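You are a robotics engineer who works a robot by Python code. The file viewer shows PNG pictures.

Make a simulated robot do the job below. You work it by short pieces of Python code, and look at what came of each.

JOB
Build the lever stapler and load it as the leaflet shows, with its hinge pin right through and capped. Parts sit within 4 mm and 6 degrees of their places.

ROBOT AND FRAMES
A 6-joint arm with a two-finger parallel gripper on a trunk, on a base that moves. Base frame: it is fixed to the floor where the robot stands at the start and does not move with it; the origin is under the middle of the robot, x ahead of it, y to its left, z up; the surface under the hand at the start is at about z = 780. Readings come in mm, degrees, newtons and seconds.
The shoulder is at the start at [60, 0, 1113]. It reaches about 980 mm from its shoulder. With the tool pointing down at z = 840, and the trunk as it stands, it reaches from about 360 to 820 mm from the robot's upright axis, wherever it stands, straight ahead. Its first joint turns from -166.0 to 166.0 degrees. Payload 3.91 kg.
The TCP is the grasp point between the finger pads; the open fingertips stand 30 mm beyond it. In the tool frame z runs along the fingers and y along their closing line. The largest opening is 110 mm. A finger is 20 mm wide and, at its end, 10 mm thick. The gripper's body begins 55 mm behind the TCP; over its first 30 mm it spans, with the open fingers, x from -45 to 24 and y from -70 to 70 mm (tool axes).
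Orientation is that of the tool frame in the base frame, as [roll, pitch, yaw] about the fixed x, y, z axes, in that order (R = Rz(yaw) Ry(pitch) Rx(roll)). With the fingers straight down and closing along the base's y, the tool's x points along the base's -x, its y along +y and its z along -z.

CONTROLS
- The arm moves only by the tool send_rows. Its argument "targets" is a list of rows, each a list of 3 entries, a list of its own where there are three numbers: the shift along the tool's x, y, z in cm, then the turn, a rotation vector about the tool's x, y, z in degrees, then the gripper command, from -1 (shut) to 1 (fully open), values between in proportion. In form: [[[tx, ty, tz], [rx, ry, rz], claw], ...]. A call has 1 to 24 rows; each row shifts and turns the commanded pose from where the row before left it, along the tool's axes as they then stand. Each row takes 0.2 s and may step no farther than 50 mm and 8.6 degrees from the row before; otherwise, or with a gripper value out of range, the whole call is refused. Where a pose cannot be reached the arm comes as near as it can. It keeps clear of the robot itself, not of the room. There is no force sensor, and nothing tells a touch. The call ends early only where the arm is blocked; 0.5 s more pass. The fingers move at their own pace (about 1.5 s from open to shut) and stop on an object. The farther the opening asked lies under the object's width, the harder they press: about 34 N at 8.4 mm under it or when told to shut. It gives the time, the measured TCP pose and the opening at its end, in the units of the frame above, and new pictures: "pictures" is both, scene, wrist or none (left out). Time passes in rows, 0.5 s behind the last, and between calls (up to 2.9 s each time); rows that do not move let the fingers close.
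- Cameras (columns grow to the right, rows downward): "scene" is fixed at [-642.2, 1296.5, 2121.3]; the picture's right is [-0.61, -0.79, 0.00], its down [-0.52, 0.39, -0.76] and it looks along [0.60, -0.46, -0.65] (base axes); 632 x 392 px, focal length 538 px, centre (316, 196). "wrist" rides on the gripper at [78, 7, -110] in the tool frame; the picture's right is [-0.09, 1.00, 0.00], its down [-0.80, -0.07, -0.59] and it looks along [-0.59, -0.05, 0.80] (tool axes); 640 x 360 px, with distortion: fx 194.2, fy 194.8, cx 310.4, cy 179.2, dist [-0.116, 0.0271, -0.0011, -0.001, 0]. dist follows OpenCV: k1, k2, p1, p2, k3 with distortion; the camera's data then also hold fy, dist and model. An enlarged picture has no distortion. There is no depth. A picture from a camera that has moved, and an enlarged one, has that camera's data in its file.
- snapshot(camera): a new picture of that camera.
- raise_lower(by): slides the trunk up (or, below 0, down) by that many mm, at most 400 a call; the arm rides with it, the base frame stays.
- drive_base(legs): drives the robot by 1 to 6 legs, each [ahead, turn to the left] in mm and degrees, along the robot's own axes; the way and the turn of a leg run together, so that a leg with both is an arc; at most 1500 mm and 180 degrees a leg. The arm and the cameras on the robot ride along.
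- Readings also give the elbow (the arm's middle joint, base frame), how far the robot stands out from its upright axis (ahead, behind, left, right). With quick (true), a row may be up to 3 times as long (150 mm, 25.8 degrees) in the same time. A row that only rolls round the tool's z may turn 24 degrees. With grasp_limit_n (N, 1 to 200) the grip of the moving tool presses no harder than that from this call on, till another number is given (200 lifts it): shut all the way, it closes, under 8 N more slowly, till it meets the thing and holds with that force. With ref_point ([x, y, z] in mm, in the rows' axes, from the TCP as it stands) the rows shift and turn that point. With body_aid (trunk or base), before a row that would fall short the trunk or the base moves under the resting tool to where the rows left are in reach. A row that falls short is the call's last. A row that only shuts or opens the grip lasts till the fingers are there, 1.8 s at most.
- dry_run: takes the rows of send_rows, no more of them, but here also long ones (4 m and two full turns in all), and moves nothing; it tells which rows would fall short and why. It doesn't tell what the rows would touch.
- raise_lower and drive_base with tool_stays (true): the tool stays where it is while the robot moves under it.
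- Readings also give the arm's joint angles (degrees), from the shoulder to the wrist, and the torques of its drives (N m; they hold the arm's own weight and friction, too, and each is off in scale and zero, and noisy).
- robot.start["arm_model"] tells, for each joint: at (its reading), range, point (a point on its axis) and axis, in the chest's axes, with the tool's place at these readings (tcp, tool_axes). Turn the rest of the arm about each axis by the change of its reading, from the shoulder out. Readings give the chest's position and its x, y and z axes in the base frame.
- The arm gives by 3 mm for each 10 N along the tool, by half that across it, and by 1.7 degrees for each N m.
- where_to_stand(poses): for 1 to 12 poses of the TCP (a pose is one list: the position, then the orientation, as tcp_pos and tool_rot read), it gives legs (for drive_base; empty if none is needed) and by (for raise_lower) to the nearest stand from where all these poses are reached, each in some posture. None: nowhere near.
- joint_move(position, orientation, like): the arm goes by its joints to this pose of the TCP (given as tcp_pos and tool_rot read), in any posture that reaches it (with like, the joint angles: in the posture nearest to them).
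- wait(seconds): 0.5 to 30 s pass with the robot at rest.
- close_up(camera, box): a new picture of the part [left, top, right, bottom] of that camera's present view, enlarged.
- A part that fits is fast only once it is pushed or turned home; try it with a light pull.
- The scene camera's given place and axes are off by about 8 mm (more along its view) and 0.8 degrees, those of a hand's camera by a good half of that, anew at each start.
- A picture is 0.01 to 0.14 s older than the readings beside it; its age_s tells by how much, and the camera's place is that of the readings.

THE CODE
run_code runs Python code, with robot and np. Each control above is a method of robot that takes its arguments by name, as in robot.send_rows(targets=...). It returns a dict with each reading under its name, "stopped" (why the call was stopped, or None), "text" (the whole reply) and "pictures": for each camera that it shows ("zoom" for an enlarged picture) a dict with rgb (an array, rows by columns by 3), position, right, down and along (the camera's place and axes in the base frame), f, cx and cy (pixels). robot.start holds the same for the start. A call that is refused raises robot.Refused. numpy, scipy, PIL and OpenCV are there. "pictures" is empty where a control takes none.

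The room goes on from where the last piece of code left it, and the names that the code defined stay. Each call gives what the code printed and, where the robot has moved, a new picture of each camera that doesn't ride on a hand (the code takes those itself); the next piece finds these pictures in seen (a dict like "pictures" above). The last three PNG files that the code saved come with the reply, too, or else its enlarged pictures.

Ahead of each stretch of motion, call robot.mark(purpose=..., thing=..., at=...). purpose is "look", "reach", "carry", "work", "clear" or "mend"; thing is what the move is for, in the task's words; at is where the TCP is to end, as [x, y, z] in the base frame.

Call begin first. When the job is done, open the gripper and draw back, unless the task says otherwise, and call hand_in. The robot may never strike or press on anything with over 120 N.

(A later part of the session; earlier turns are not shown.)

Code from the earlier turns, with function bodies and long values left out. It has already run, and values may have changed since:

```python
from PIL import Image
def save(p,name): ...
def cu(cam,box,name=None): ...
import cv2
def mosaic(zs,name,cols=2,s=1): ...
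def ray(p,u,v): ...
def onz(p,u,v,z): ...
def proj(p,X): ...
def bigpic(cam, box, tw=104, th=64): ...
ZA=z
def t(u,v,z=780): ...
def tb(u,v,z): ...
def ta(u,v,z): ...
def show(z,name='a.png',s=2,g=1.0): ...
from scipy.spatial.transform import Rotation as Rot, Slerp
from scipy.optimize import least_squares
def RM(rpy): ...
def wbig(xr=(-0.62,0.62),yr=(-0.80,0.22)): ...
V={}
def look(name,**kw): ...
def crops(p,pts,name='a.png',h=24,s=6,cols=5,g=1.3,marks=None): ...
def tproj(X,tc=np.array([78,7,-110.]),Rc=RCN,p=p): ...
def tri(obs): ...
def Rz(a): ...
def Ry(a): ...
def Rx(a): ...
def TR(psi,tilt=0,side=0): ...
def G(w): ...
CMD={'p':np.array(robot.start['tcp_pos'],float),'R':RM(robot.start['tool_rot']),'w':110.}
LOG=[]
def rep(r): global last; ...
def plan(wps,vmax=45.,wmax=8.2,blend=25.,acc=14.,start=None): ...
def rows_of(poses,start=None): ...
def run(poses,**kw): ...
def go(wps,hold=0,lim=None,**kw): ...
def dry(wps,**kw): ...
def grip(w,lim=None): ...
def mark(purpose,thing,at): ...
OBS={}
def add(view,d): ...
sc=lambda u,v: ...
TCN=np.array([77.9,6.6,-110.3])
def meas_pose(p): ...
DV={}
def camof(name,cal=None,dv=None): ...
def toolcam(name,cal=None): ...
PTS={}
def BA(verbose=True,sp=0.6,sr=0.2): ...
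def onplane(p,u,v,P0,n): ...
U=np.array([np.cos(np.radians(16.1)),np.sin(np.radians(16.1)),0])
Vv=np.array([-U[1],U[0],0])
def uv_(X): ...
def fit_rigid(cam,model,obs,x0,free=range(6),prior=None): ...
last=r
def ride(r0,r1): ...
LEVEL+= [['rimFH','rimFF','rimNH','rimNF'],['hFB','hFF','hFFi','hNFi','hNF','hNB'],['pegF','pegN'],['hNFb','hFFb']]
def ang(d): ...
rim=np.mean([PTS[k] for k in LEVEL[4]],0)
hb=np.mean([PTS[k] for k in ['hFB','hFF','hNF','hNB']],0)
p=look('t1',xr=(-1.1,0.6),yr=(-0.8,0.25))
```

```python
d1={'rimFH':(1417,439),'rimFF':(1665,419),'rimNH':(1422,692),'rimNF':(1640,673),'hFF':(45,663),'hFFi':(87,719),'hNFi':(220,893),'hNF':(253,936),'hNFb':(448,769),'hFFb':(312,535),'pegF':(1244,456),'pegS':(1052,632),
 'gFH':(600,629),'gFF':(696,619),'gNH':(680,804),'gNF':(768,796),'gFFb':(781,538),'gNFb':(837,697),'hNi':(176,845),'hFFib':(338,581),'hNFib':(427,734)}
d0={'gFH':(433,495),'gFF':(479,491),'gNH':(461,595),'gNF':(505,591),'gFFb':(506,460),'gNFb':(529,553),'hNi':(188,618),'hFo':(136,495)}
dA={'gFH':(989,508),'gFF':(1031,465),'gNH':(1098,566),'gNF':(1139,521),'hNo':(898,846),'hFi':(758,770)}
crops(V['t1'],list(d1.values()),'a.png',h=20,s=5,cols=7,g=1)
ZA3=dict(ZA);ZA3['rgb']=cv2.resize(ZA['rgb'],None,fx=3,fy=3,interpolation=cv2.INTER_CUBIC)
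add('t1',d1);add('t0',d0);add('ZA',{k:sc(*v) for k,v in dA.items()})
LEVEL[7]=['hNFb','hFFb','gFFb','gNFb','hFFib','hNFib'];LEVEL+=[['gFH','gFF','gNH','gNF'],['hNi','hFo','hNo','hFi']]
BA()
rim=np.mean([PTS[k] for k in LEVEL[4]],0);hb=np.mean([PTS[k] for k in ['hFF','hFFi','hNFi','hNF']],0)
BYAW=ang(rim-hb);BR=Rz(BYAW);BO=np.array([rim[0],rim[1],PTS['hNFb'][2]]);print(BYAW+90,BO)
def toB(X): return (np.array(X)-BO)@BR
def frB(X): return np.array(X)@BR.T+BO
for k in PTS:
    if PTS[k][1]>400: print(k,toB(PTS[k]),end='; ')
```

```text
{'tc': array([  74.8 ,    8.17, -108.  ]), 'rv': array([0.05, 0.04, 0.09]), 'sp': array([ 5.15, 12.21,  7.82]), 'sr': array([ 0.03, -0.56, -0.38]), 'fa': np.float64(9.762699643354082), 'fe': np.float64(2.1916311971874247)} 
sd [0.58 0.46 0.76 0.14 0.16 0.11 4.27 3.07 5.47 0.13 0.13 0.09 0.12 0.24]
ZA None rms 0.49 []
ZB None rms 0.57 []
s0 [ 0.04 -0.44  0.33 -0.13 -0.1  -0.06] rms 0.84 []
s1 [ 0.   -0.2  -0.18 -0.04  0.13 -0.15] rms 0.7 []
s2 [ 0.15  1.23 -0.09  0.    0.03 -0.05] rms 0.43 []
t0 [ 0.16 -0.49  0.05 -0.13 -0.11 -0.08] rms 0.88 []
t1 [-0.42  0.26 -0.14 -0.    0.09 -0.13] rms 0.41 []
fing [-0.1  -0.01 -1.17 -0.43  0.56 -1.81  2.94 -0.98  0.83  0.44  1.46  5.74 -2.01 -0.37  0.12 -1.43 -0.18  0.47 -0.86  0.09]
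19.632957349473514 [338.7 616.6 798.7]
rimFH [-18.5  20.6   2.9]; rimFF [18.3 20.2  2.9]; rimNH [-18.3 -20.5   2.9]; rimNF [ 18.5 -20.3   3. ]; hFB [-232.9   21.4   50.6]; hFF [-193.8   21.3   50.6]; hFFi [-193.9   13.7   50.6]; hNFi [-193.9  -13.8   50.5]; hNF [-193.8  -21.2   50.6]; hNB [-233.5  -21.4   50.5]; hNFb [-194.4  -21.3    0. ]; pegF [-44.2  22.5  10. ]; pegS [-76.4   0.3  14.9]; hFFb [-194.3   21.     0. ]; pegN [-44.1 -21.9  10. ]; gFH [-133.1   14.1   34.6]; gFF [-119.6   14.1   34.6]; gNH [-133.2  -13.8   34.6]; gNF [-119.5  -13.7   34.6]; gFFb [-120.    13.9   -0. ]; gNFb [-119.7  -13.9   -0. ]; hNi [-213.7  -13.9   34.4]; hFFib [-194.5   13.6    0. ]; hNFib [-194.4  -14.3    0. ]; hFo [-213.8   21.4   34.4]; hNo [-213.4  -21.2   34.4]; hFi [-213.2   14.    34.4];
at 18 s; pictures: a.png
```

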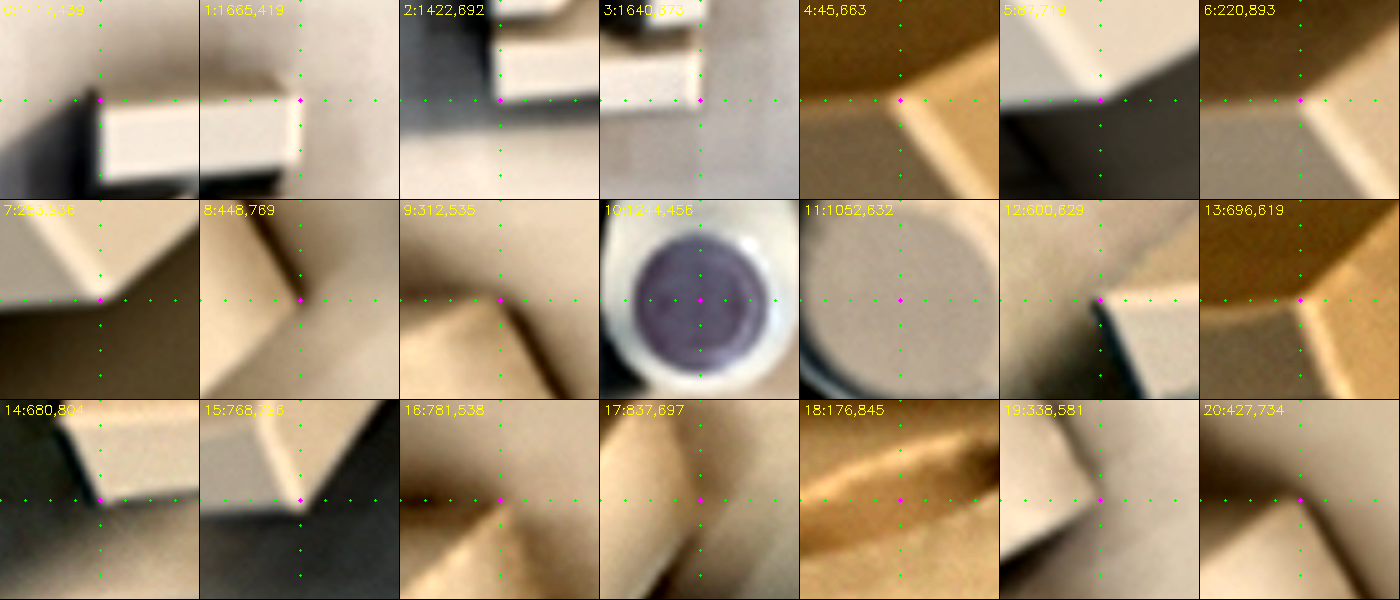

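```python
BM={'rimFH':(-18.4,20.4,2.9),'rimFF':(18.4,20.4,2.9),'rimNH':(-18.4,-20.4,2.9),'rimNF':(18.4,-20.4,2.9),
'hFB':(-233.3,21.3,50.6),'hFF':(-193.9,21.3,50.6),'hFFi':(-193.9,13.8,50.6),'hNFi':(-193.9,-13.8,50.6),'hNF':(-193.9,-21.3,50.6),'hNB':(-233.3,-21.3,50.6),
'hNFb':(-194.1,-21.3,0),'hFFb':(-194.1,21.3,0),'hNBb':(-233.3,-21.3,0),'hFBb':(-233.3,21.3,0),'pegF':(-44.2,22.1,10),'pegN':(-44.2,-22.1,10),'pegS':(-76.4,0,14.9),
'gFH':(-133.2,13.9,34.6),'gFF':(-119.6,13.9,34.6),'gNH':(-133.2,-13.9,34.6),'gNF':(-119.6,-13.9,34.6),'gFFb':(-119.6,13.9,0),'gNFb':(-119.6,-13.9,0),
'hNi':(-213.6,-13.9,34.4),'hFo':(-213.6,21.3,34.4),'hNo':(-213.6,-21.3,34.4),'hFi':(-213.6,13.9,34.4)}
BM={k:np.array(v,float) for k,v in BM.items()}
OFF={'p':np.zeros(3),'R':np.eye(3)}
def setoff(name):
    c=camof(name);OFF['p']=c['T']-CMD['p'];OFF['R']=c['R']@CMD['R'].T
    print('off',OFF['p'].round(2),Rot.from_matrix(OFF['R']).as_rotvec(degrees=True).round(2))
def W(p,R,w=None): return (np.array(p)-OFF['p'],OFF['R'].T@R,w)
def loc(name,obs,world=None,sp=1.0,sr=0.25):
    """refine tool pose of a view from known points"""
    X=np.array([(world[k] if world is not None else frB(BM[k])) for k in obs]);uv=np.array(list(obs.values()),float)
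    def res(d): return np.r_[(proj(camof(name,None,d),X)-uv).ravel()/1.0,d[:3]/sp,d[3:]/sr]
    s=least_squares(res,np.zeros(6),loss='soft_l1');DV[name]=s.x;c=camof(name)
    print('dv',s.x.round(2),'res',s.fun[:-6].round(1));setoff(name);return c
def overlay(name,pts=None,segs=None,fn='a.png',g=1.0,box=None,s=1):
    c=camof(name) if isinstance(name,str) else name;im=(255*(c['rgb']/255.)**(1/g)).astype(np.uint8).copy();o=np.zeros(2)
    if box is not None: im=im[box[1]:box[3],box[0]:box[2]].copy();o=np.array(box[:2])
    if s!=1: im=cv2.resize(im,None,fx=s,fy=s,interpolation=cv2.INTER_CUBIC)
    f=lambda X:((proj(c,X)-o+0.5)*s-0.5)
    if pts is not None:
        for uv in f(np.array(pts)):
            if np.abs(uv).max()<5000: cv2.circle(im,tuple((uv*16).astype(int)),32,(255,0,255),-1,cv2.LINE_AA,4)
    for sg in segs or []:
        cv2.polylines(im,[(f(np.array(sg))*16).astype(np.int32)],False,(0,255,0),1,cv2.LINE_AA,4)
    Image.fromarray(im).save(fn)
def pred(name,keys):
    return {k:proj(camof(name),frB(BM[k]))[0].round(1).tolist() for k in keys}
setoff('t1')
Rr=TR(BYAW+90+180)
tgt=frB([-44.2,0.1,0])-Rr@np.array([0.2,0.2,34.4]);print(tgt)
go([W(tgt+[0,0,24],Rr),W(tgt+[0,0,13],Rr)],acc=8,hold=1)
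p=look('t2',xr=(-0.7,0.6),yr=(-0.6,0.2));overlay('t2',[frB(x) for x in BM.values()])
print(pred('t2',['rimFH','rimFF','rimNH','rimNF','pegS','gFH','gFF','gNH','gNF']))
```

```text
off [ 0.5 -0.9 -0.6] [-0.1  0.   0.1]
[323.7 658.4 833.1]
t 19.0 tcp [324.1, 657.5, 846.1] d [ 0.9 -1.8 -0.6] rot [179.9, 0.0, 19.8] drot [-0.2 -0.   0.2] w 12.9 stop None
   q [13.7, 41.1, 0.0, 120.2, -0.2, 18.8, -137.5] tq [1.21, -17.87, -0.96, -3.38, 0.04, -0.07, -0.24] chest [100.6, 207.7, 1112.4]
{'rimFH': [978.7, 332.6], 'rimFF': [1260.4, 309.0], 'rimNH': [978.5, 595.0], 'rimNF': [1221.6, 577.3], 'pegS': [564.5, 544.9], 'gFH': [40.2, 559.2], 'gFF': [151.1, 550.7], 'gNH': [140.3, 741.3], 'gNF': [239.7, 734.4]}
at 19 s; pictures: scene, a.png
```

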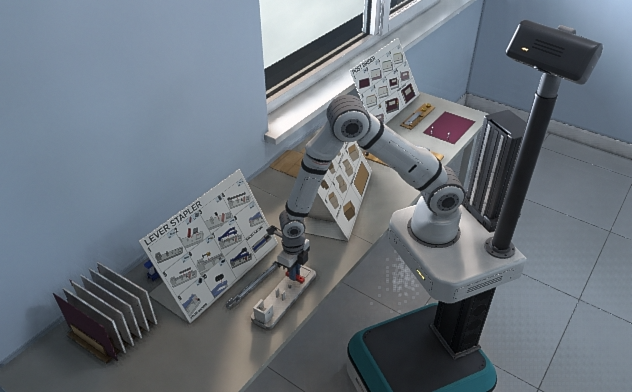

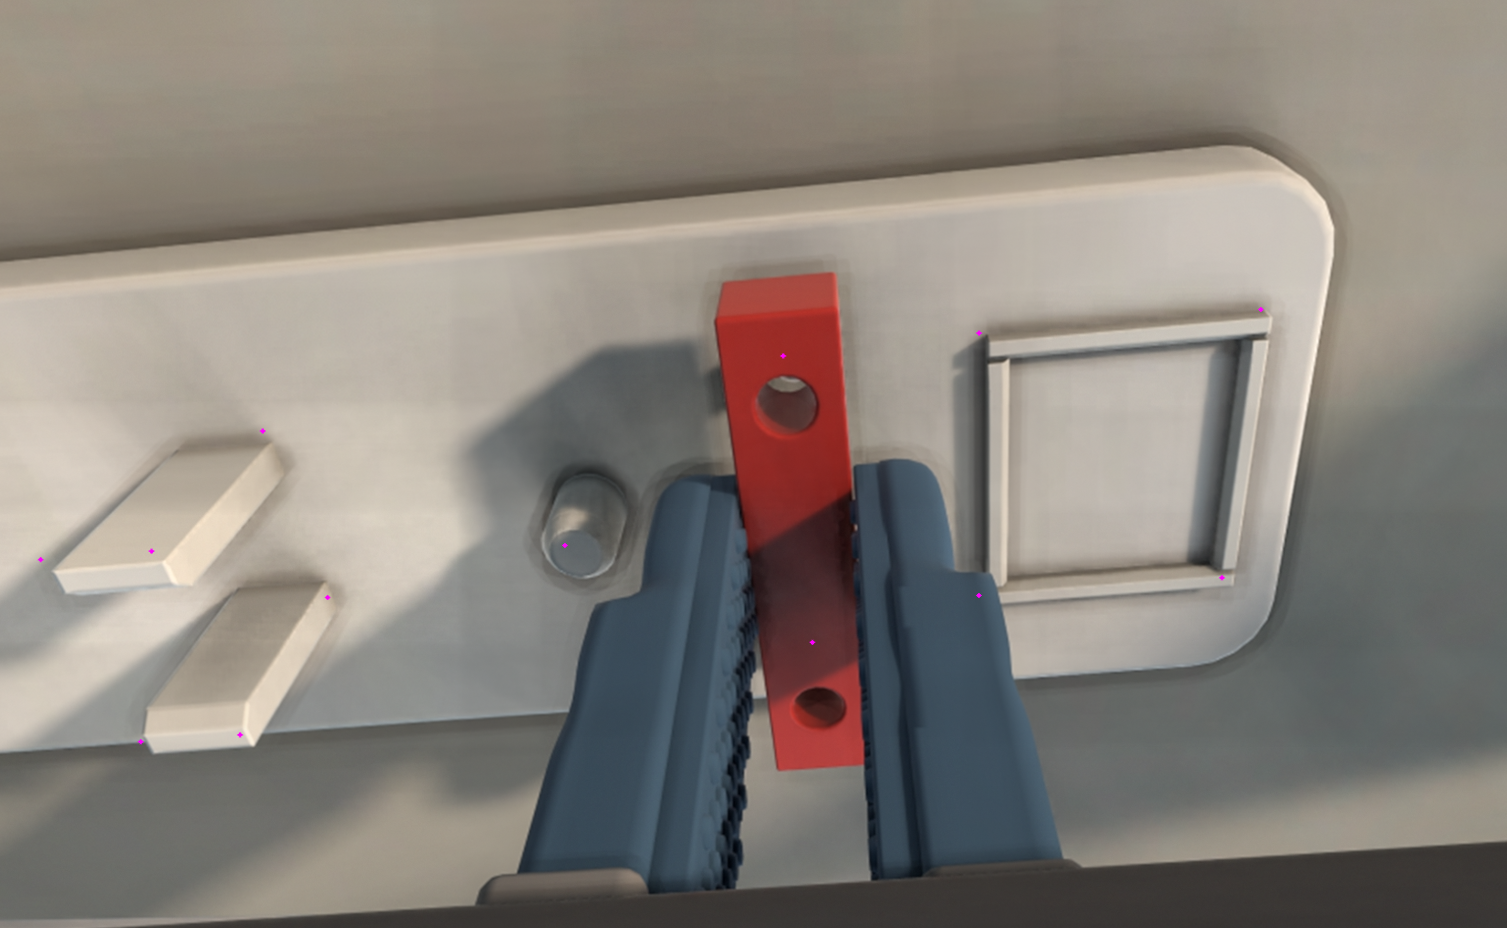

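```python
c=loc('t2',{'rimFH':(988,339),'rimFF':(1271,315),'rimNF':(1233,585),'pegS':(575,552),'gFH':(54,570),'gFF':(165,560),'gNH':(154,753),'gNF':(254,745)})
print('bar',toB(c['T']+c['R']@[0.2,0.2,34.4]),toB(c['T']+c['R']@[22.2,0.2,34.4]),toB(c['T']+c['R']@[-21.8,0.2,34.4]))
for v in ['s0','s1','s2','t0','t1','t2']:
    p=V[v];c=camof(v);R=meas_pose(p)[1];print(v,'tcp-true',p['tcp']-c['T'],'cam-true',p['position']-R@TCN-c['T'])
```

```text
dv [ 0.3  1.6 -0.6  0.1 -0.2 -0.3] res [ 1.   0.7  0.  -0.2 -0.5 -2.2  0.7  1.4  0.5  0.3 -0.2  1.3 -0.5 -1.9 -1.5 -1.1]
off [ 1.1 -0.  -1.3] [-0.1 -0.1  0.1]
bar [-44.8   1.   12.3] [-44.8  23.   12.4] [-44.8 -21.   12.3]
s0 tcp-true [-0.9  0.8 -0.4] cam-true [ 0.8  0.  -0.2]
s1 tcp-true [-0.7  0.5  0. ] cam-true [ 0.7 -0.1  0.3]
s2 tcp-true [-0.1 -0.9 -0.5] cam-true [-0.2 -1.6  0.7]
t0 tcp-true [-0.1  0.6 -0.1] cam-true [-0.2  0.4 -0. ]
t1 tcp-true [ 0.1 -0.1 -0. ] cam-true [ 0.8 -0.4  0.3]
t2 tcp-true [-0.2 -1.8  0.7] cam-true [-0.5 -1.4  0.4]
at 19 s; pictures: none, as the robot has not moved
```

```python
go([W(tgt+[0,0,10.5],Rr),W(tgt+[0,0,0.0],Rr)],acc=3,blend=1,hold=1)
p=look('t3',xr=(-0.7,0.6),yr=(-0.6,0.2));overlay('t3',[frB(x) for x in BM.values()])
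```

```text
t 20.2 tcp [323.2, 658.2, 834.8] d [ 0.6 -0.3  0.4] rot [179.9, 0.0, 19.8] drot [-0.2 -0.2  0.3] w 12.9 stop None
   q [13.6, 42.6, 0.0, 120.1, -0.4, 17.4, -137.2] tq [0.16, -17.96, -1.1, -3.44, 0.02, 0.02, -0.24] chest [100.6, 207.6, 1112.4]
at 20 s; pictures: scene, a.png
```

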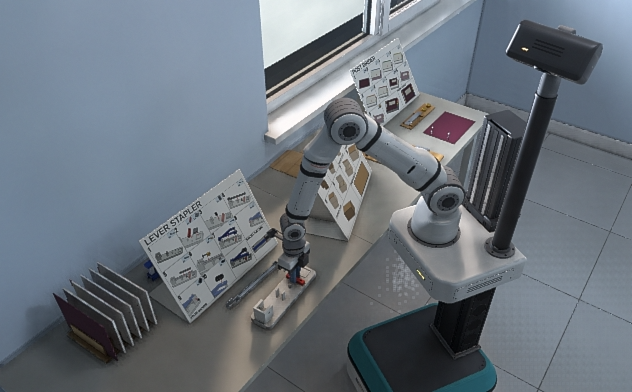

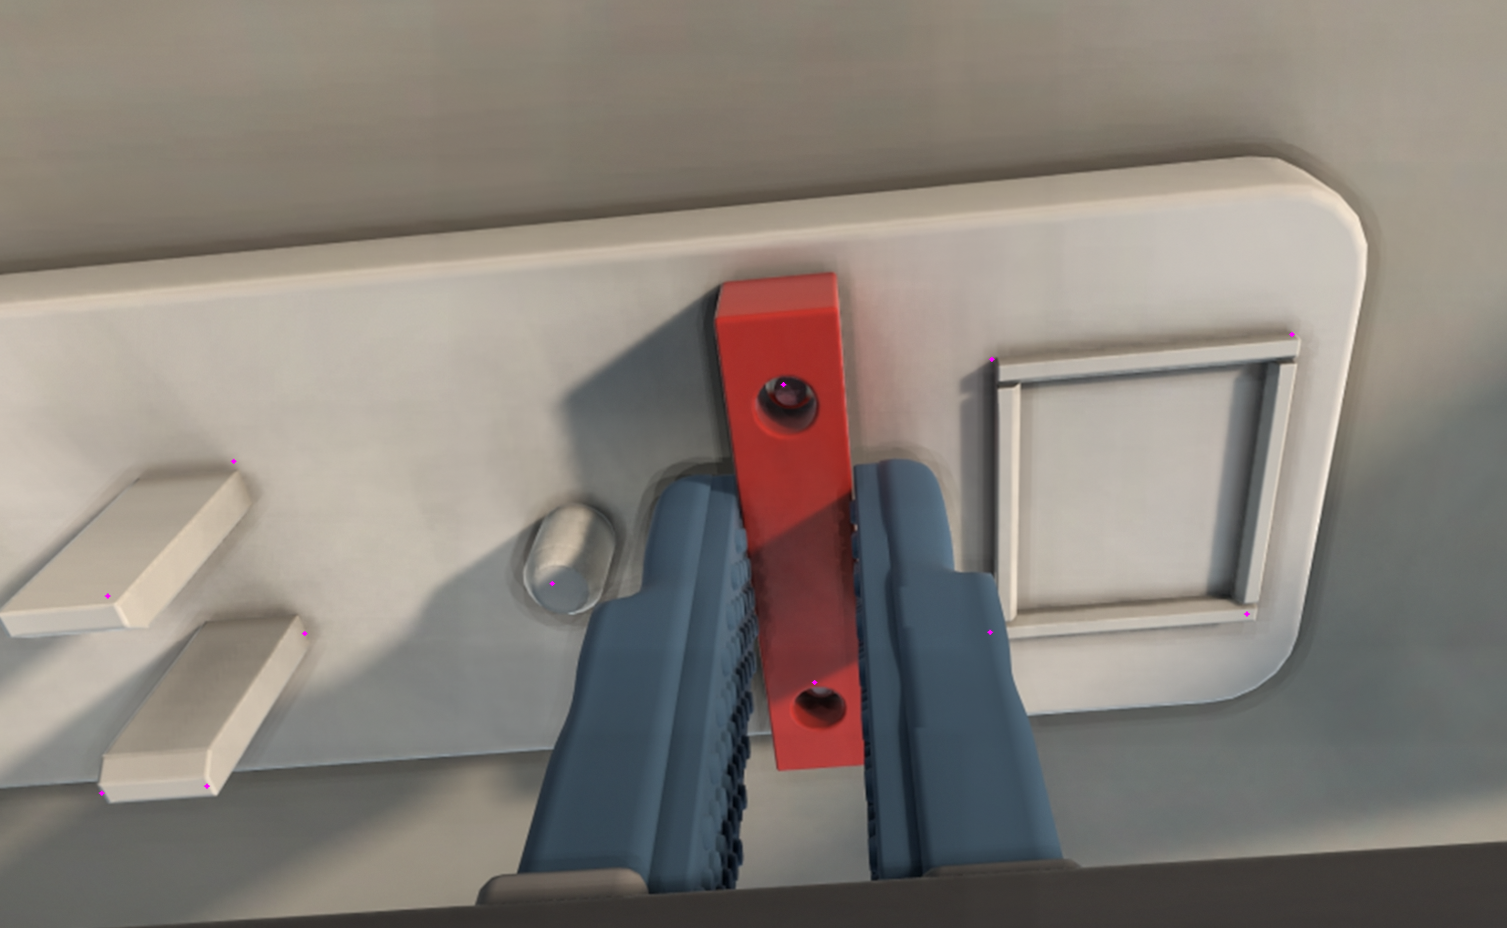

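```python
c=loc('t3',{'rimFH':(998,362),'rimFF':(1299,337),'rimNF':(1257,619),'pegS':(561,589),'gFF':(117,602),'gNH':(110,802),'gNF':(217,794)})
print('bar',toB(c['T']+c['R']@[0.2,0.2,34.4]))
go([(CMD['p']+[0,0,-3.0],None,None)],hold=1)
p=look('t4',xr=(-0.7,0.6),yr=(-0.6,0.2))
def flow(a,b,pts,h=20,sr=25):
    A=cv2.cvtColor(V[a]['rgb'],cv2.COLOR_RGB2GRAY);B=cv2.cvtColor(V[b]['rgb'],cv2.COLOR_RGB2GRAY);out={}
    dx=int(round(V[b]['cx']-V[a]['cx']));dy=int(round(V[b]['cy']-V[a]['cy']))
    for k,(u,v) in pts.items():
        u=int(u);v=int(v)
        t_=A[v-h:v+h+1,u-h:u+h+1];s=B[v+dy-h-sr:v+dy+h+sr+1,u+dx-h-sr:u+dx+h+sr+1]
        m=cv2.matchTemplate(s,t_,cv2.TM_CCOEFF_NORMED);j,i=np.unravel_index(m.argmax(),m.shape)
        def sub(a,b,c): return 0.5*(a-c)/(a-2*b+c) if a-2*b+c<0 else 0
        di=sub(*m[j,i-1:i+2]) if 0<i<2*sr else 0;dj=sub(*m[j-1:j+2,i]) if 0<j<2*sr else 0
        out[k]=(u+dx+i-sr+di,v+dy+j-sr+dj);print(k,round(i-sr+di,1),round(j-sr+dj,1),round(float(m.max()),2),end='; ')
    print();return out
o=flow('t3','t4',{'rimFH':(998,362),'rimFF':(1299,337),'rimNF':(1257,619),'pegS':(561,589),'gFF':(117,602),'gNH':(110,802),'gNF':(217,794)})
flow('t3','t4',{'bar':(722,285),'bar2':(835,275),'bar3':(778,768)})
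c=loc('t4',o);print('bar',toB(c['T']+c['R']@[0.2,0.2,34.4]))
```

```text
dv [-0.1  1.2 -0.5  0.1 -0.6 -0.3] res [ 1.3  1.2  0.5 -0.3 -1.3 -1.6 -0.5  0.5  0.3  0.9  0.2 -0.9 -1.5 -0.4]
off [0.7 0.5 0.1] [-0.  -0.8  0.1]
bar [-44.8   0.3   1.4]
t 20.7 tcp [323.0, 658.1, 834.7] d [ 0.4 -0.4  3.3] rot [179.9, -0.3, 19.8] drot [-0.1 -0.5  0.3] w 12.9 stop None
   q [13.5, 42.7, 0.0, 120.1, -0.6, 17.2, -137.0] tq [0.02, -14.75, -0.92, -2.85, 0.0, -0.24, -0.18] chest [100.5, 207.0, 1112.9]
rimFH 0.4 0.7 1.0; rimFF 1.1 0.6 0.98; rimNF 1.2 1.3 0.99; pegS -0.0 1.0 0.99; gFF -2.2 0.8 0.99; gNH -2.1 1.7 1.0; gNF -1.9 1.8 1.0; 
bar 0.2 0.2 1.0; bar2 0.2 0.1 0.99; bar3 -0.0 0.1 1.0; 
dv [-0.1  1.2 -0.8  0.1 -0.7 -0.3] res [ 1.5  1.1  0.6 -0.3 -1.3 -1.5 -0.9  0.7  0.5  0.8  0.2 -0.8 -1.4 -0.4]
off [0.5 0.5 2.7] [ 0.  -0.9  0.1]
bar [-44.8   0.2   1. ]
at 21 s; pictures: scene, 205_zoom.png, 206_zoom.png, 207_zoom.png
```

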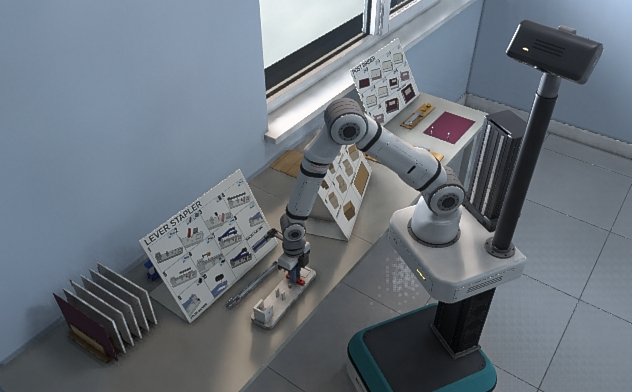

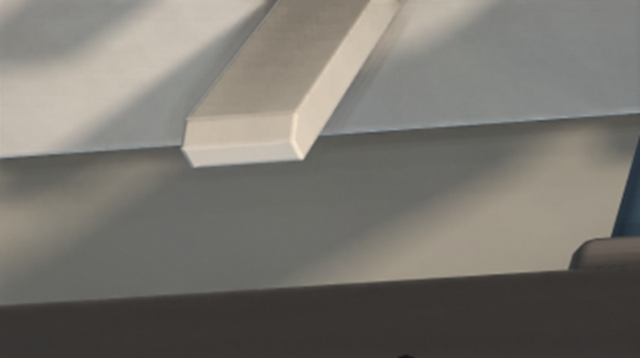

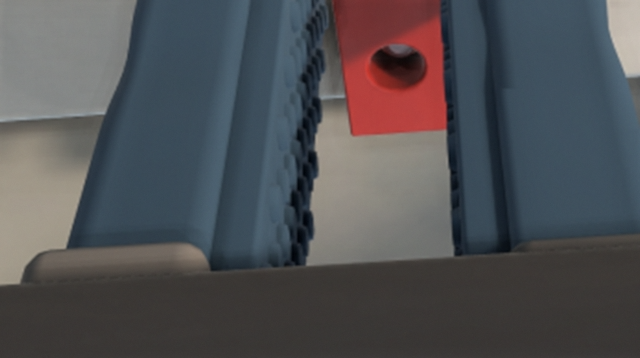

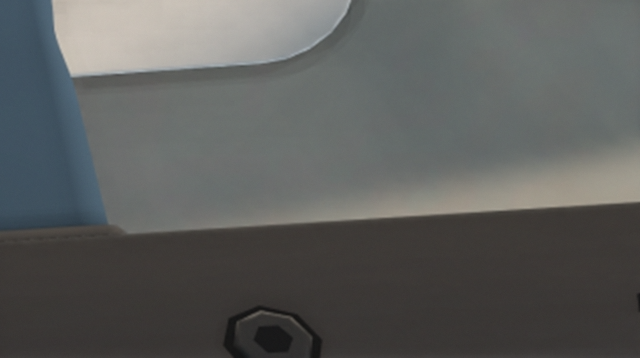

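```python
AM=robot.start['arm_model'];JI=[0,1,3,4,5,6]
AX=np.array(AM['axis'])[JI];PX=np.array(AM['point'])[JI];Q0=np.array(AM['at'])[JI];RG=np.array(AM['range'])[JI]
def chest(r=None):
    r=r or last;return np.array(r['chest position']),Rot.from_matrix(np.array(r['chest axes']).T).as_matrix()
def fk(q,ch=None):
    o,A=ch or chest();R=A.copy();t_=o.copy();pts=[]
    for a,p_,d in zip(AX,PX,np.array(q)-Q0):
        pts.append(R@p_+t_);Q=Rot.from_rotvec(a*d,degrees=True).as_matrix();t_=t_+R@(p_-Q@p_);R=R@Q
    return R@np.array(AM['tcp'])+t_,R@np.array(AM['tool_axes']).T,np.array(pts)
def ik(p_,R,q0,ch=None):
    def res(q):
        a,b,_=fk(q,ch);return np.r_[a-p_,Rot.from_matrix(b@R.T).as_rotvec()*300]
    s=least_squares(res,q0,method='lm',xtol=1e-6);return s.x,np.linalg.norm(s.fun)
def quad(a,b,c,d,n=24):
    s=np.linspace(0,1,n)[:,None,None];t_=np.linspace(0,1,n)[None,:,None]
    return ((1-s)*((1-t_)*a+t_*b)+s*((1-t_)*d+t_*c)).reshape(-1,3)
cT=camof('T');OB={}
for nm,(a,b,c_,d,e) in dict(leaf=((720,1408),(1142,1030),(475,1015),(960,668),(522,1272)),cart=((1480,1013),(1595,680),(1278,697),(1430,388),(1232,968)),post=((1608,490),(1822,315),(1485,193),(1718,37),(1497,398))).items():
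    A=onz(cT,a[0]*1.25,a[1]*1.25,781);B=onz(cT,b[0]*1.25,b[1]*1.25,781);E=onz(cT,e[0]*1.25,e[1]*1.25,781);ee=(B-A)/np.linalg.norm(B-A)
    tops=[onplane(cT,q[0]*1.25,q[1]*1.25,P,ee) for P,q in((A,c_),(B,d))]
    OB[nm]=np.vstack([quad(A,B,tops[1],tops[0],36),quad(A,B,B+E-A,E,12)]);print(nm,uv_(A),uv_(B),uv_(tops[0]),uv_(tops[1]),uv_(E))
def UV(u,v,z): return U*u+Vv*v+np.array([0,0,z])
def boxd(P,lo,hi):
    d=np.maximum(np.maximum(np.array(lo)-P,P-np.array(hi)),0);return np.linalg.norm(d,axis=1).min()
def segd(P,a,b,r):
    t_=np.clip((P-a)@(b-a)/((b-a)@(b-a)),0,1);return np.linalg.norm(P-a-t_[:,None]*(b-a),axis=1).min()-r
def clear(p_,R,w,q,ch=None,held=None,obs=None):
    out={};J=fk(q,ch)[2]
    for nm,P in (obs or OB).items():
        L_=(P-p_)@R
        d={'fing':min(boxd(L_,[-10,w/2,-55],[10,w/2+17,30]),boxd(L_,[-10,-w/2-17,-55],[10,-w/2,30])),'body':boxd(L_,[-45,-70,-125],[30,70,-55]),'cam':boxd(L_,[30,-20,-160],[118,35,-92]),
           'wrist':segd(L_,np.array([0,0,-150.]),np.array([0,0,-205.]),55),'fore':segd(P,J[4],J[3],50),'fore2':segd(P,J[3],J[2],60),'upper':segd(P,J[2],J[1],65)}
        if held is not None: d['held']=boxd(L_,*held)
        for k,v in d.items(): out[nm+'-'+k]=v
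    return out
def check(wps,held=None,ch=None,q=None,start=None,obs=None,**kw):
    poses=plan(wps,start=start,**kw);q=np.array(last['joint angles'])[JI] if q is None else q;best={};Q=[]
    for i,(p_,R,w) in enumerate(poses):
        q,e=ik(p_,R,q,ch);Q.append(q)
        if e>1 or (q<RG[:,0]+1).any() or (q>RG[:,1]-1).any(): print('row',i,'unreach',e,q)
        for k,v in clear(p_,R,w,q,ch,held,obs).items():
            if k not in best or v<best[k][0]: best[k]=(v,i)
    Q=np.array(Q)
    print(len(poses),'rows; min clear',[(k,round(v[0]),v[1]) for k,v in sorted(best.items(),key=lambda x:x[1])[:4]],'\n  qend',q,'maxdq',np.abs(np.diff(Q,axis=0)).max(0) if len(Q)>1 else 0,'q5min',np.abs(Q[:,4]).min().round())
    return q
def PO(r,az,z):
    o=chest()[0];return np.array([o[0]+r*np.cos(np.radians(az)),o[1]+r*np.sin(np.radians(az)),z])
anv=np.mean([PTS[k] for k in ['a1','a2','a3','a4']],0);apsi=ang(PTS['a3']-PTS['a2']+PTS['a4']-PTS['a1']);print(anv,apsi)
wp=[(CMD['p']+[0,0,60],None,24),(PO(470,54,1050),TR(185),40),(PO(460,35,1105),TR(160),44),(PO(510,2,1100),TR(115),44),(PO(625,-22,990),TR(75),44),([anv[0],anv[1],872],TR(apsi),44)]
check(wp);dry(wp)
show(cu('scene',[250,250,330,310]),'a.png',1)
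```

```text
leaf [660.6 852.8 781. ] [656.7 435.1 781. ] [ 812.1  851.4 1042. ] [ 802.5  433.7 1048.2] [848.8 853.  781. ]
cart [465.5 275.6 781. ] [ 608.4 -118.5  781. ] [ 607.3  327.1 1043.9] [ 750.6  -66.9 1044.8] [643.2 344.7 781. ]
post [ 753.1 -377.3  781. ] [ 744.2 -789.1  781. ] [ 904.5 -380.6 1041.1] [ 896.9 -792.4 1044. ] [ 928.9 -455.   781. ]
[714.1 -94.7 800. ] 66.90968160343954
27 rows; min clear [('cart-fing', 28, 13), ('cart-body', 54, 19), ('post-fing', 106, 26), ('post-body', 114, 26)] 
  qend [106.8  63.3  61.8  -0.   54.9 -97.9] maxdq [6.1 5.7 5.6 0.2 5.5 3.3] q5min 18.0
27 every row is in reach
at 21 s; pictures: scene, a.png
```

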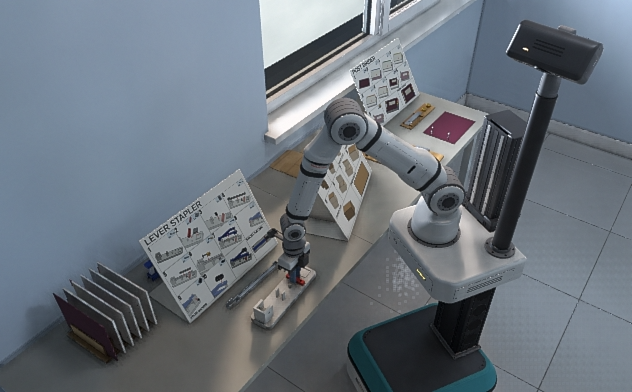

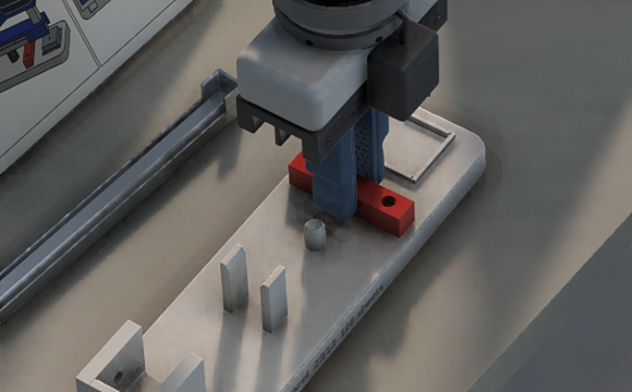

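```python
_plan=plan
def plan(wps,vmax=48.,wmax=8.4,blend=25.,acc=16.,start=None):
    st=start or CMD
    P=[st['p']]+[np.array(w[0],float) for w in wps];Rs=[st['R']];Ws=[st['w']]
    for w in wps:
        Rs.append(Rs[-1] if w[1] is None else w[1]);Ws.append(Ws[-1] if w[2] is None else w[2])
    S=[0]
    for i in range(1,len(P)):
        a=np.degrees(Rot.from_matrix(Rs[i-1].T@Rs[i]).magnitude())
        S.append(S[-1]+max(np.linalg.norm(P[i]-P[i-1]),a/wmax*vmax,1e-3))
    S=np.array(S);P=np.array(P);sl=Slerp(S,Rot.from_matrix(Rs));Lt=S[-1]
    n=1
    while True:
        st_=np.minimum(vmax,acc*(np.minimum(np.arange(n),np.arange(n)[::-1])+1.))
        if st_.sum()>=Lt-1e-6: break
        n+=1
    ss=np.cumsum(st_)/st_.sum()*Lt
    out=[]
    for s in ss:
        s=min(s,Lt);b=min(blend,s,Lt-s)
        q=np.clip(s+np.linspace(-b,b,9),0,Lt)
        pp=np.array([np.interp(q,S,P[:,k]).mean() for k in range(3)])
        out.append((pp,sl(q).mean().as_matrix(),float(Ws[min(max(np.searchsorted(S,s-1e-6),1),len(S)-1)])))
    return out
def release(w,up=55,back=None,relax=None):
    """open to w, then draw back"""
    p0=CMD['p']+(0 if relax is None else np.array(relax))
    ps=[] if relax is None else [(p0,CMD['R'],CMD['w'])]
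    ps+=[(p0,CMD['R'],w)]
    ps+=plan([(p0+(np.array([0,0,up]) if back is None else np.array(back)),None,w)],start={'p':p0,'R':CMD['R'],'w':w},acc=12)
    return run(ps)
mark('clear','red bar',CMD['p']+[0,0,58])
release(23,relax=[0,0,2.5])
OFF['p']=np.zeros(3);OFF['R']=np.eye(3)
wp=[(PO(470,54,1055),TR(185),44),(PO(460,35,1115),TR(160),44),(PO(510,2,1110),TR(115),44),(PO(625,-22,990),TR(75),44),([anv[0],anv[1],872],TR(apsi),44)]
check(wp)
mark('reach','anvil',[anv[0],anv[1],825])
go(wp,hold=1)
p=look('s4',xr=(-0.8,0.9),yr=(-0.8,0.25));overlay('s4',[PTS[k] for k in ['a1','a2','a3','a4','b0','y1','y2','s1b','s1c','s2a','s2b','s2c','s2d']])
```

```text
t 22.5 tcp [323.7, 658.9, 890.1] d [1.1 0.4 1.2] rot [-179.6, 0.0, 19.3] drot [ 0.2 -0.  -0.2] w 22.9 stop None
   q [13.9, 35.1, 0.0, 121.3, 0.8, 23.4, -138.2] tq [0.19, -16.79, -1.07, -4.26, 0.09, 0.07, -0.25] chest [100.8, 207.5, 1112.7]
25 rows; min clear [('cart-fing', 36, 14), ('cart-body', 61, 17), ('post-fing', 106, 24), ('post-body', 114, 24)] 
  qend [106.9  63.3  61.8   0.   54.9 -97.9] maxdq [6.3 6.1 5.8 0.1 5.6 3.3] q5min 25.0
t 25.7 tcp [572.9, 293.6, 1113.1] d [ 0.2 -1.7  1.7] rot [179.8, -0.3, -52.2] drot [-0.4 -0.  -0. ] w 43.8 stop None
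   q [72.3, 13.6, 0.0, 110.3, -0.3, 56.2, -124.1] tq [0.27, -13.58, -0.92, -7.71, -0.16, -0.04, -0.11] chest [100.9, 207.5, 1112.7]
t 28.7 tcp [713.9, -95.0, 874.2] d [-0.2 -0.3  2.2] rot [-179.7, 0.2, -113.2] drot [ 0.1 -0.4 -0.1] w 43.8 stop None
   q [106.9, 62.8, 0.0, 62.5, 0.2, 54.5, -98.1] tq [0.23, -25.57, -1.14, -7.04, -0.15, -0.09, -0.2] chest [100.7, 207.3, 1112.7]
at 29 s; pictures: scene, a.png
```

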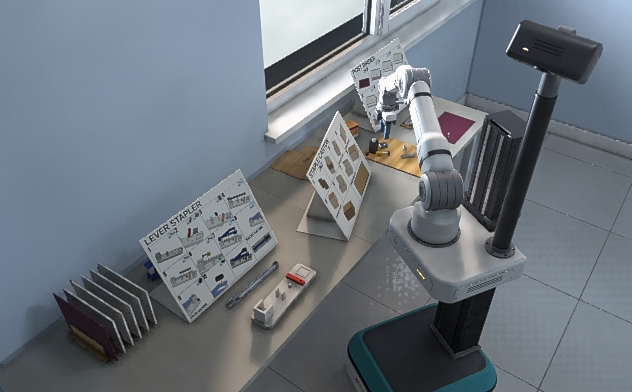

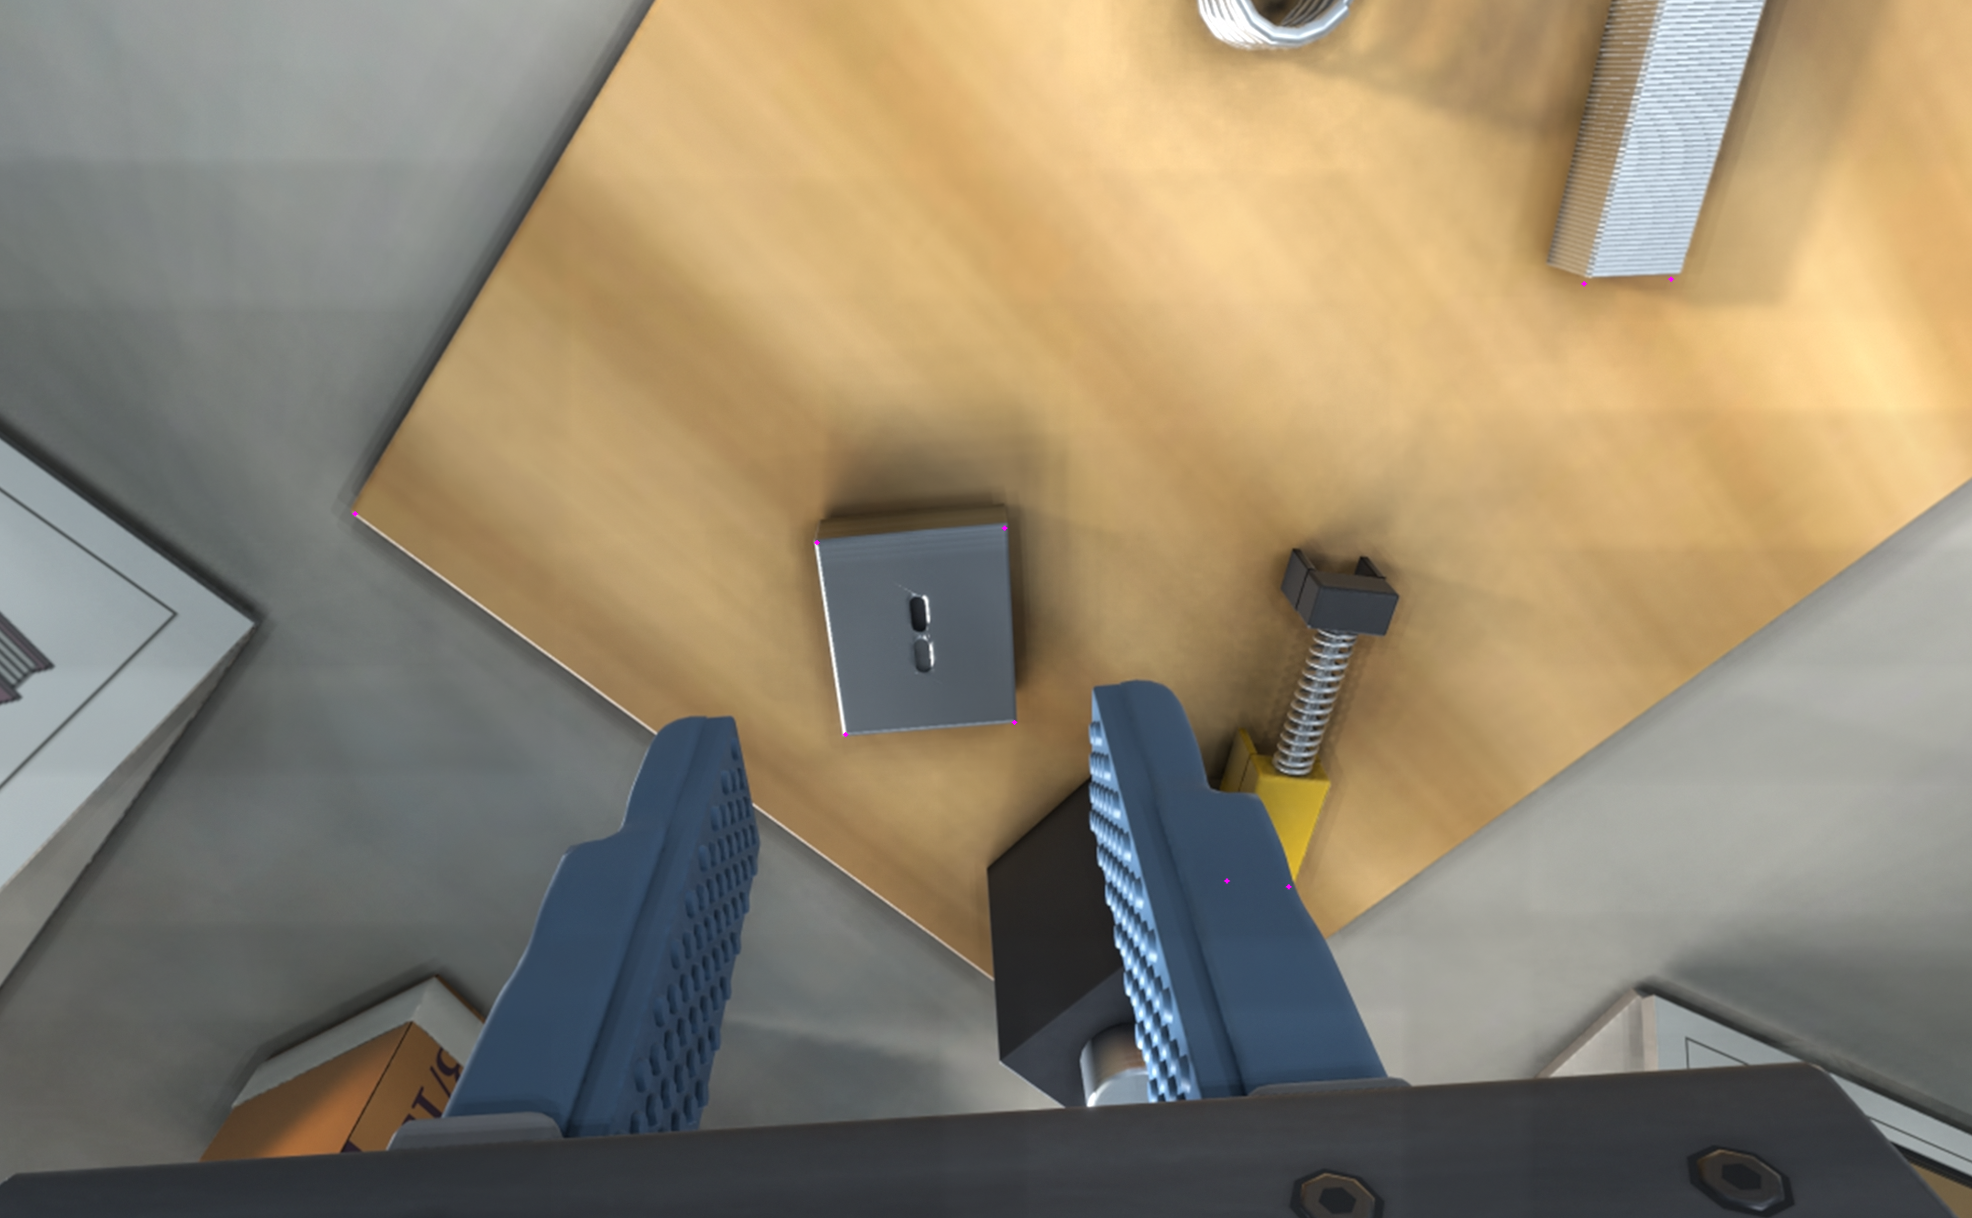

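```python
add('s4',{'a1':(817,541),'a2':(1007,526),'a3':(1016,722),'a4':(845,734),'b0':(355,513),'s2b':(1592,278),'s2c':(1682,272),'s2bb':(1547,262),
 'hoB':(988,869),'hoT':(1000,1060),'k1':(1309,586),'k2':(1398,596),'k3':(1385,635),'k4':(1310,628),'kb1':(1294,549),'y3':(1330,780),'y4':(1257,773),'yb4':(1240,730)})
add('s0',{'hoB':(1160,741),'hoT':(1196,835),'hoT2':(1269,813),'y3':(1204,694),'y4':(1185,716)})
add('s1',{'hoB':(917,890),'y3':(1027,871),'y4':(987,878),'k1':(957,790),'k2':(1001,781),'k3':(1005,799),'k4':(962,808),'kb1':(956,755)})
add('ZB',{k:sc(*v) for k,v in {'hoT':(450,298),'hoT2':(388,362),'hoT3':(272,324),'hoB2':(372,562),'y2':(409,530),'y3':(513,527)}.items()})
LEVEL[2]+=['hoB','kb1','yb4','hoB2'];LEVEL+=[['hoT','hoT2','hoT3'],['k1','k2','k3','k4'],['y1','y2','y3','y4']]
BA()
for k in ['a1','a2','a3','a4','b0','hoB','hoB2','hoT','hoT2','hoT3','k1','k2','k3','k4','kb1','y1','y2','y3','y4','yb4']: print(k,PTS[k],end='; ')
print();setoff('s4')
anv=np.mean([PTS[k] for k in ['a1','a2','a3','a4']],0);apsi=ang(PTS['a3']-PTS['a2']+PTS['a4']-PTS['a1']);print(anv,apsi)
overlay('s4',[PTS[k] for k in OBS if 's4' in OBS[k]],box=(750,450,1450,1100))
```

```text
{'tc': array([  75.01,    8.21, -107.75]), 'rv': array([ 0.06, -0.07,  0.11]), 'sp': array([ 6.26, 13.44,  5.53]), 'sr': array([-0.05, -0.57, -0.4 ]), 'fa': np.float64(9.764498417807316), 'fe': np.float64(2.1610591801355254)} 
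sd [0.57 0.44 0.75 0.13 0.15 0.11 4.07 2.91 5.   0.12 0.12 0.09 0.12 0.23]
ZA None rms 0.48 []
ZB None rms 4.54 [('hoT', [-29.9, -12.6])]
s0 [-0.14 -0.72  0.41 -0.06 -0.12 -0.04] rms 8.64 [('hoB', [15.7, 47.0]), ('hoT', [1.8, 42.7])]
s1 [-0.03 -0.44 -0.04 -0.01  0.08 -0.2 ] rms 9.04 [('hoB', [-29.3, 60.2]), ('k1', [-6.3, 0.7]), ('y4', [-3.7, 0.6])]
s2 [ 0.11  1.31  0.26 -0.    0.07  0.04] rms 0.56 []
s4 [ 0.2   0.46 -0.81 -0.03 -0.11 -0.12] rms 5.3 [('hoB', [2.9, -3.2]), ('hoT', [1.4, -31.3])]
t0 [ 0.25 -0.48 -0.01 -0.13 -0.15 -0.09] rms 0.88 []
t1 [-0.45  0.19  0.01 -0.01  0.07 -0.13] rms 0.41 []
fing [-0.19  0.1  -1.1  -0.37  0.74 -1.95  3.06 -1.11  0.83  0.5   1.6   5.76 -2.   -0.45  0.13 -1.52 -0.07  0.49 -0.99  0.06]
a1 [ 720.8 -116.2  801. ]; a2 [ 693.8 -104.3  801. ]; a3 [707.  -73.5 801. ]; a4 [734.1 -85.4 801. ]; b0 [ 787.7 -153.3  790.1]; hoB [727.  -42.3 790. ]; hoB2 [691.9 -25.7 790.1]; hoT [724.7 -47.5 844.7]; hoT2 [691.8 -25.2 844.7]; hoT3 [718.2 -15.1 844.7]; k1 [656.1 -75.8 807.1]; k2 [644.7 -67.8 807.2]; k3 [648.2 -62.6 807.2]; k4 [658.3 -69.4 807.2]; kb1 [654.6 -74.9 790.1]; y1 [686.1 -29.5 807.5]; y2 [677.  -22.6 807.5]; y3 [663.6 -41.3 807.5]; y4 [673.8 -48.3 807.4]; yb4 [673.6 -47.5 790.1]; 
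off [-0.3  0.4  2.2] [ 0.1 -0.5 -0.1]
[713.9 -94.9 801. ] 66.68901119475518
at 29 s; pictures: a.png
```

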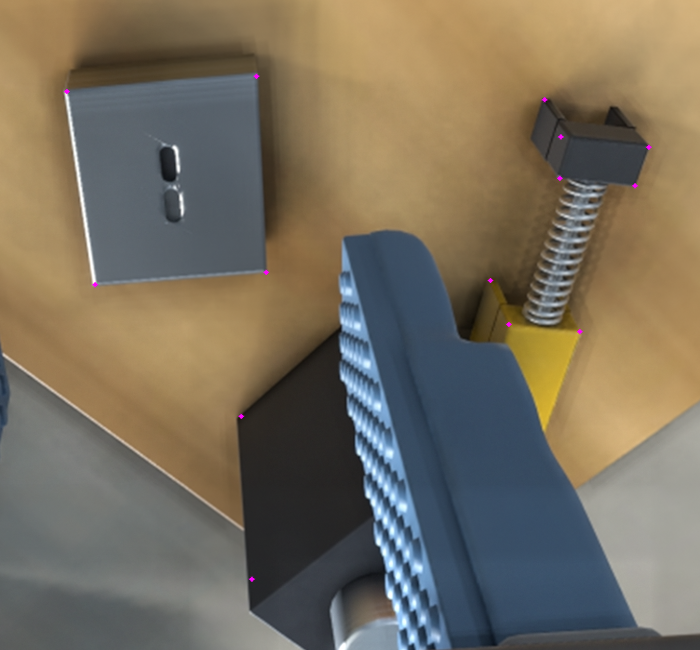

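```python
OBS['hoB4']={'s4':OBS['hoB'].pop('s4')};OBS['hoT4']={'s4':OBS['hoT'].pop('s4')};LEVEL[2].append('hoB4');LEVEL[-3].append('hoT4')
for k in ['hoB','hoT']:PTS.pop(k)
OBS['k1']['s4']=(1314,587);OBS['y4']['s4']=(1260,773)
BA(False)
for k in ['hoB','hoB2','hoB4','hoT','hoT2','hoT3','hoT4']: print(k,PTS[k],end='; ')
setoff('s4');OFF['p'][2]=1.2
go([W([anv[0],anv[1],825.3],TR(apsi))],acc=9)
grip(0,lim=25)
p=look('s5',xr=(-0.45,0.45),yr=(-0.6,0.2));show(p,'a.png',1,1.3)
```

```text
hoB [700.5 -51.2 789.9]; hoB2 [691.5 -25.4 789.9]; hoB4 [728.2 -41.7 789.9]; hoT [700.  -51.4 845.4]; hoT2 [691.2 -25.  845.3]; hoT3 [717.  -13.9 845.3]; hoT4 [728.  -42.  845.3]; off [-0.2  0.2  2.6] [ 0.2 -0.5 -0.2]
t 29.9 tcp [714.2, -94.5, 825.5] d [0.1 0.5 1.4] rot [179.7, -0.2, -113.0] drot [ 0.1 -0.1  0.2] w 43.8 stop None
   q [106.8, 67.8, 0.0, 60.3, -0.3, 52.1, -97.7] tq [-0.3, -26.19, -0.76, -7.68, -0.09, 0.15, -0.17] chest [100.7, 207.2, 1112.7]
t 30.8 tcp [714.4, -94.8, 825.2] d [0.3 0.2 1.1] rot [179.7, -0.2, -113.0] drot [ 0.1 -0.1  0.2] w 29.6 stop None
   q [106.9, 67.9, 0.0, 60.2, -0.3, 52.1, -97.7] tq [0.31, -25.92, -0.85, -7.42, -0.15, 0.03, -0.2] chest [100.7, 207.3, 1112.7]
at 31 s; pictures: scene, a.png
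```

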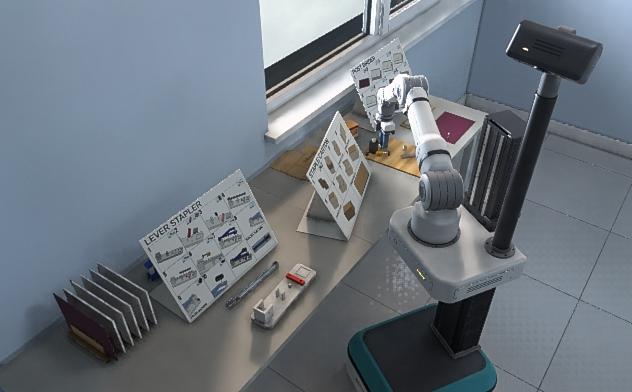

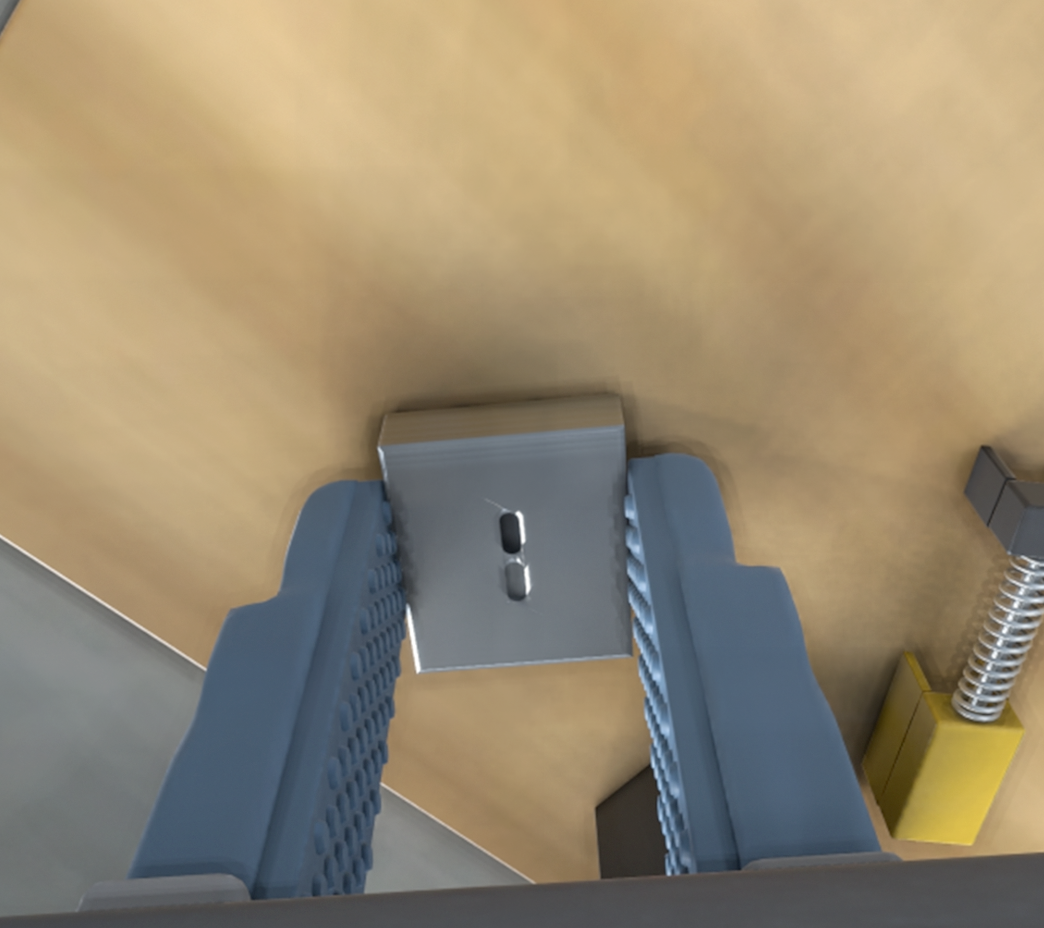

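```python
tc=toolcam('s5')
anv_t=fit_rigid(tc,[[16.8,-14.9,0],[16.8,14.9,0],[-16.8,14.9,0],[-16.8,-14.9,0],[16.8,-14.9,10.9],[16.8,14.9,10.9]],[(379,447),(624,426),(631,655),(418,672),(386,413),(620,394)],(np.array([0,0,24.5]),np.eye(3)),prior=[5,5,1,1,1,1])
anv_b=anv_t[0]+[0,0,10.9]
OFF['p']=np.array([0.6,0,0.]);OFF['R']=np.eye(3)
tgt=frB([0,0,0])-Rr@anv_b;print(tgt)
wp=[(CMD['p']+[0,0,55],None,None),(PO(520,-16,985),TR(95),None),(PO(385,10,1035),TR(130),None),(PO(385,40,1030),TR(170),None),W(tgt+[0,0,60],Rr),W(tgt+[0,0,12],Rr)]
check(wp,held=([-17,-15,24],[17,15,36]),acc=20);dry(wp,acc=20)
show(np.zeros((8,8,3),np.uint8),'a.png',1)
```

```text
t [ 0.1  0.2 23.9] rot [ 0.4 -0.2  0.4] res [ 0.5  0.3  0.   1.1  1.1  1.1 -0.4 -0.1  1.4 -1.  -2.5 -1.3]
[338.6 616.7 833.6]
23 rows; min clear [('cart-cam', 33, 18), ('cart-held', 43, 15), ('cart-fing', 50, 15), ('cart-body', 54, 14)] 
  qend [  18.2   39.4  125.5   -0.    15.1 -142. ] maxdq [ 7.1  7.1 10.6  0.1  4.5  4.4] q5min 15.0
23 every row is in reach
at 31 s; pictures: scene, a.png
```

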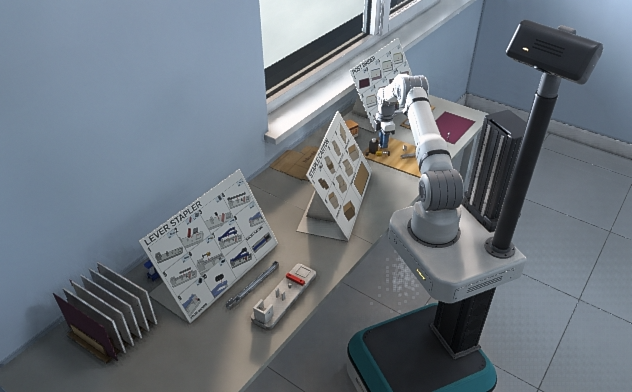

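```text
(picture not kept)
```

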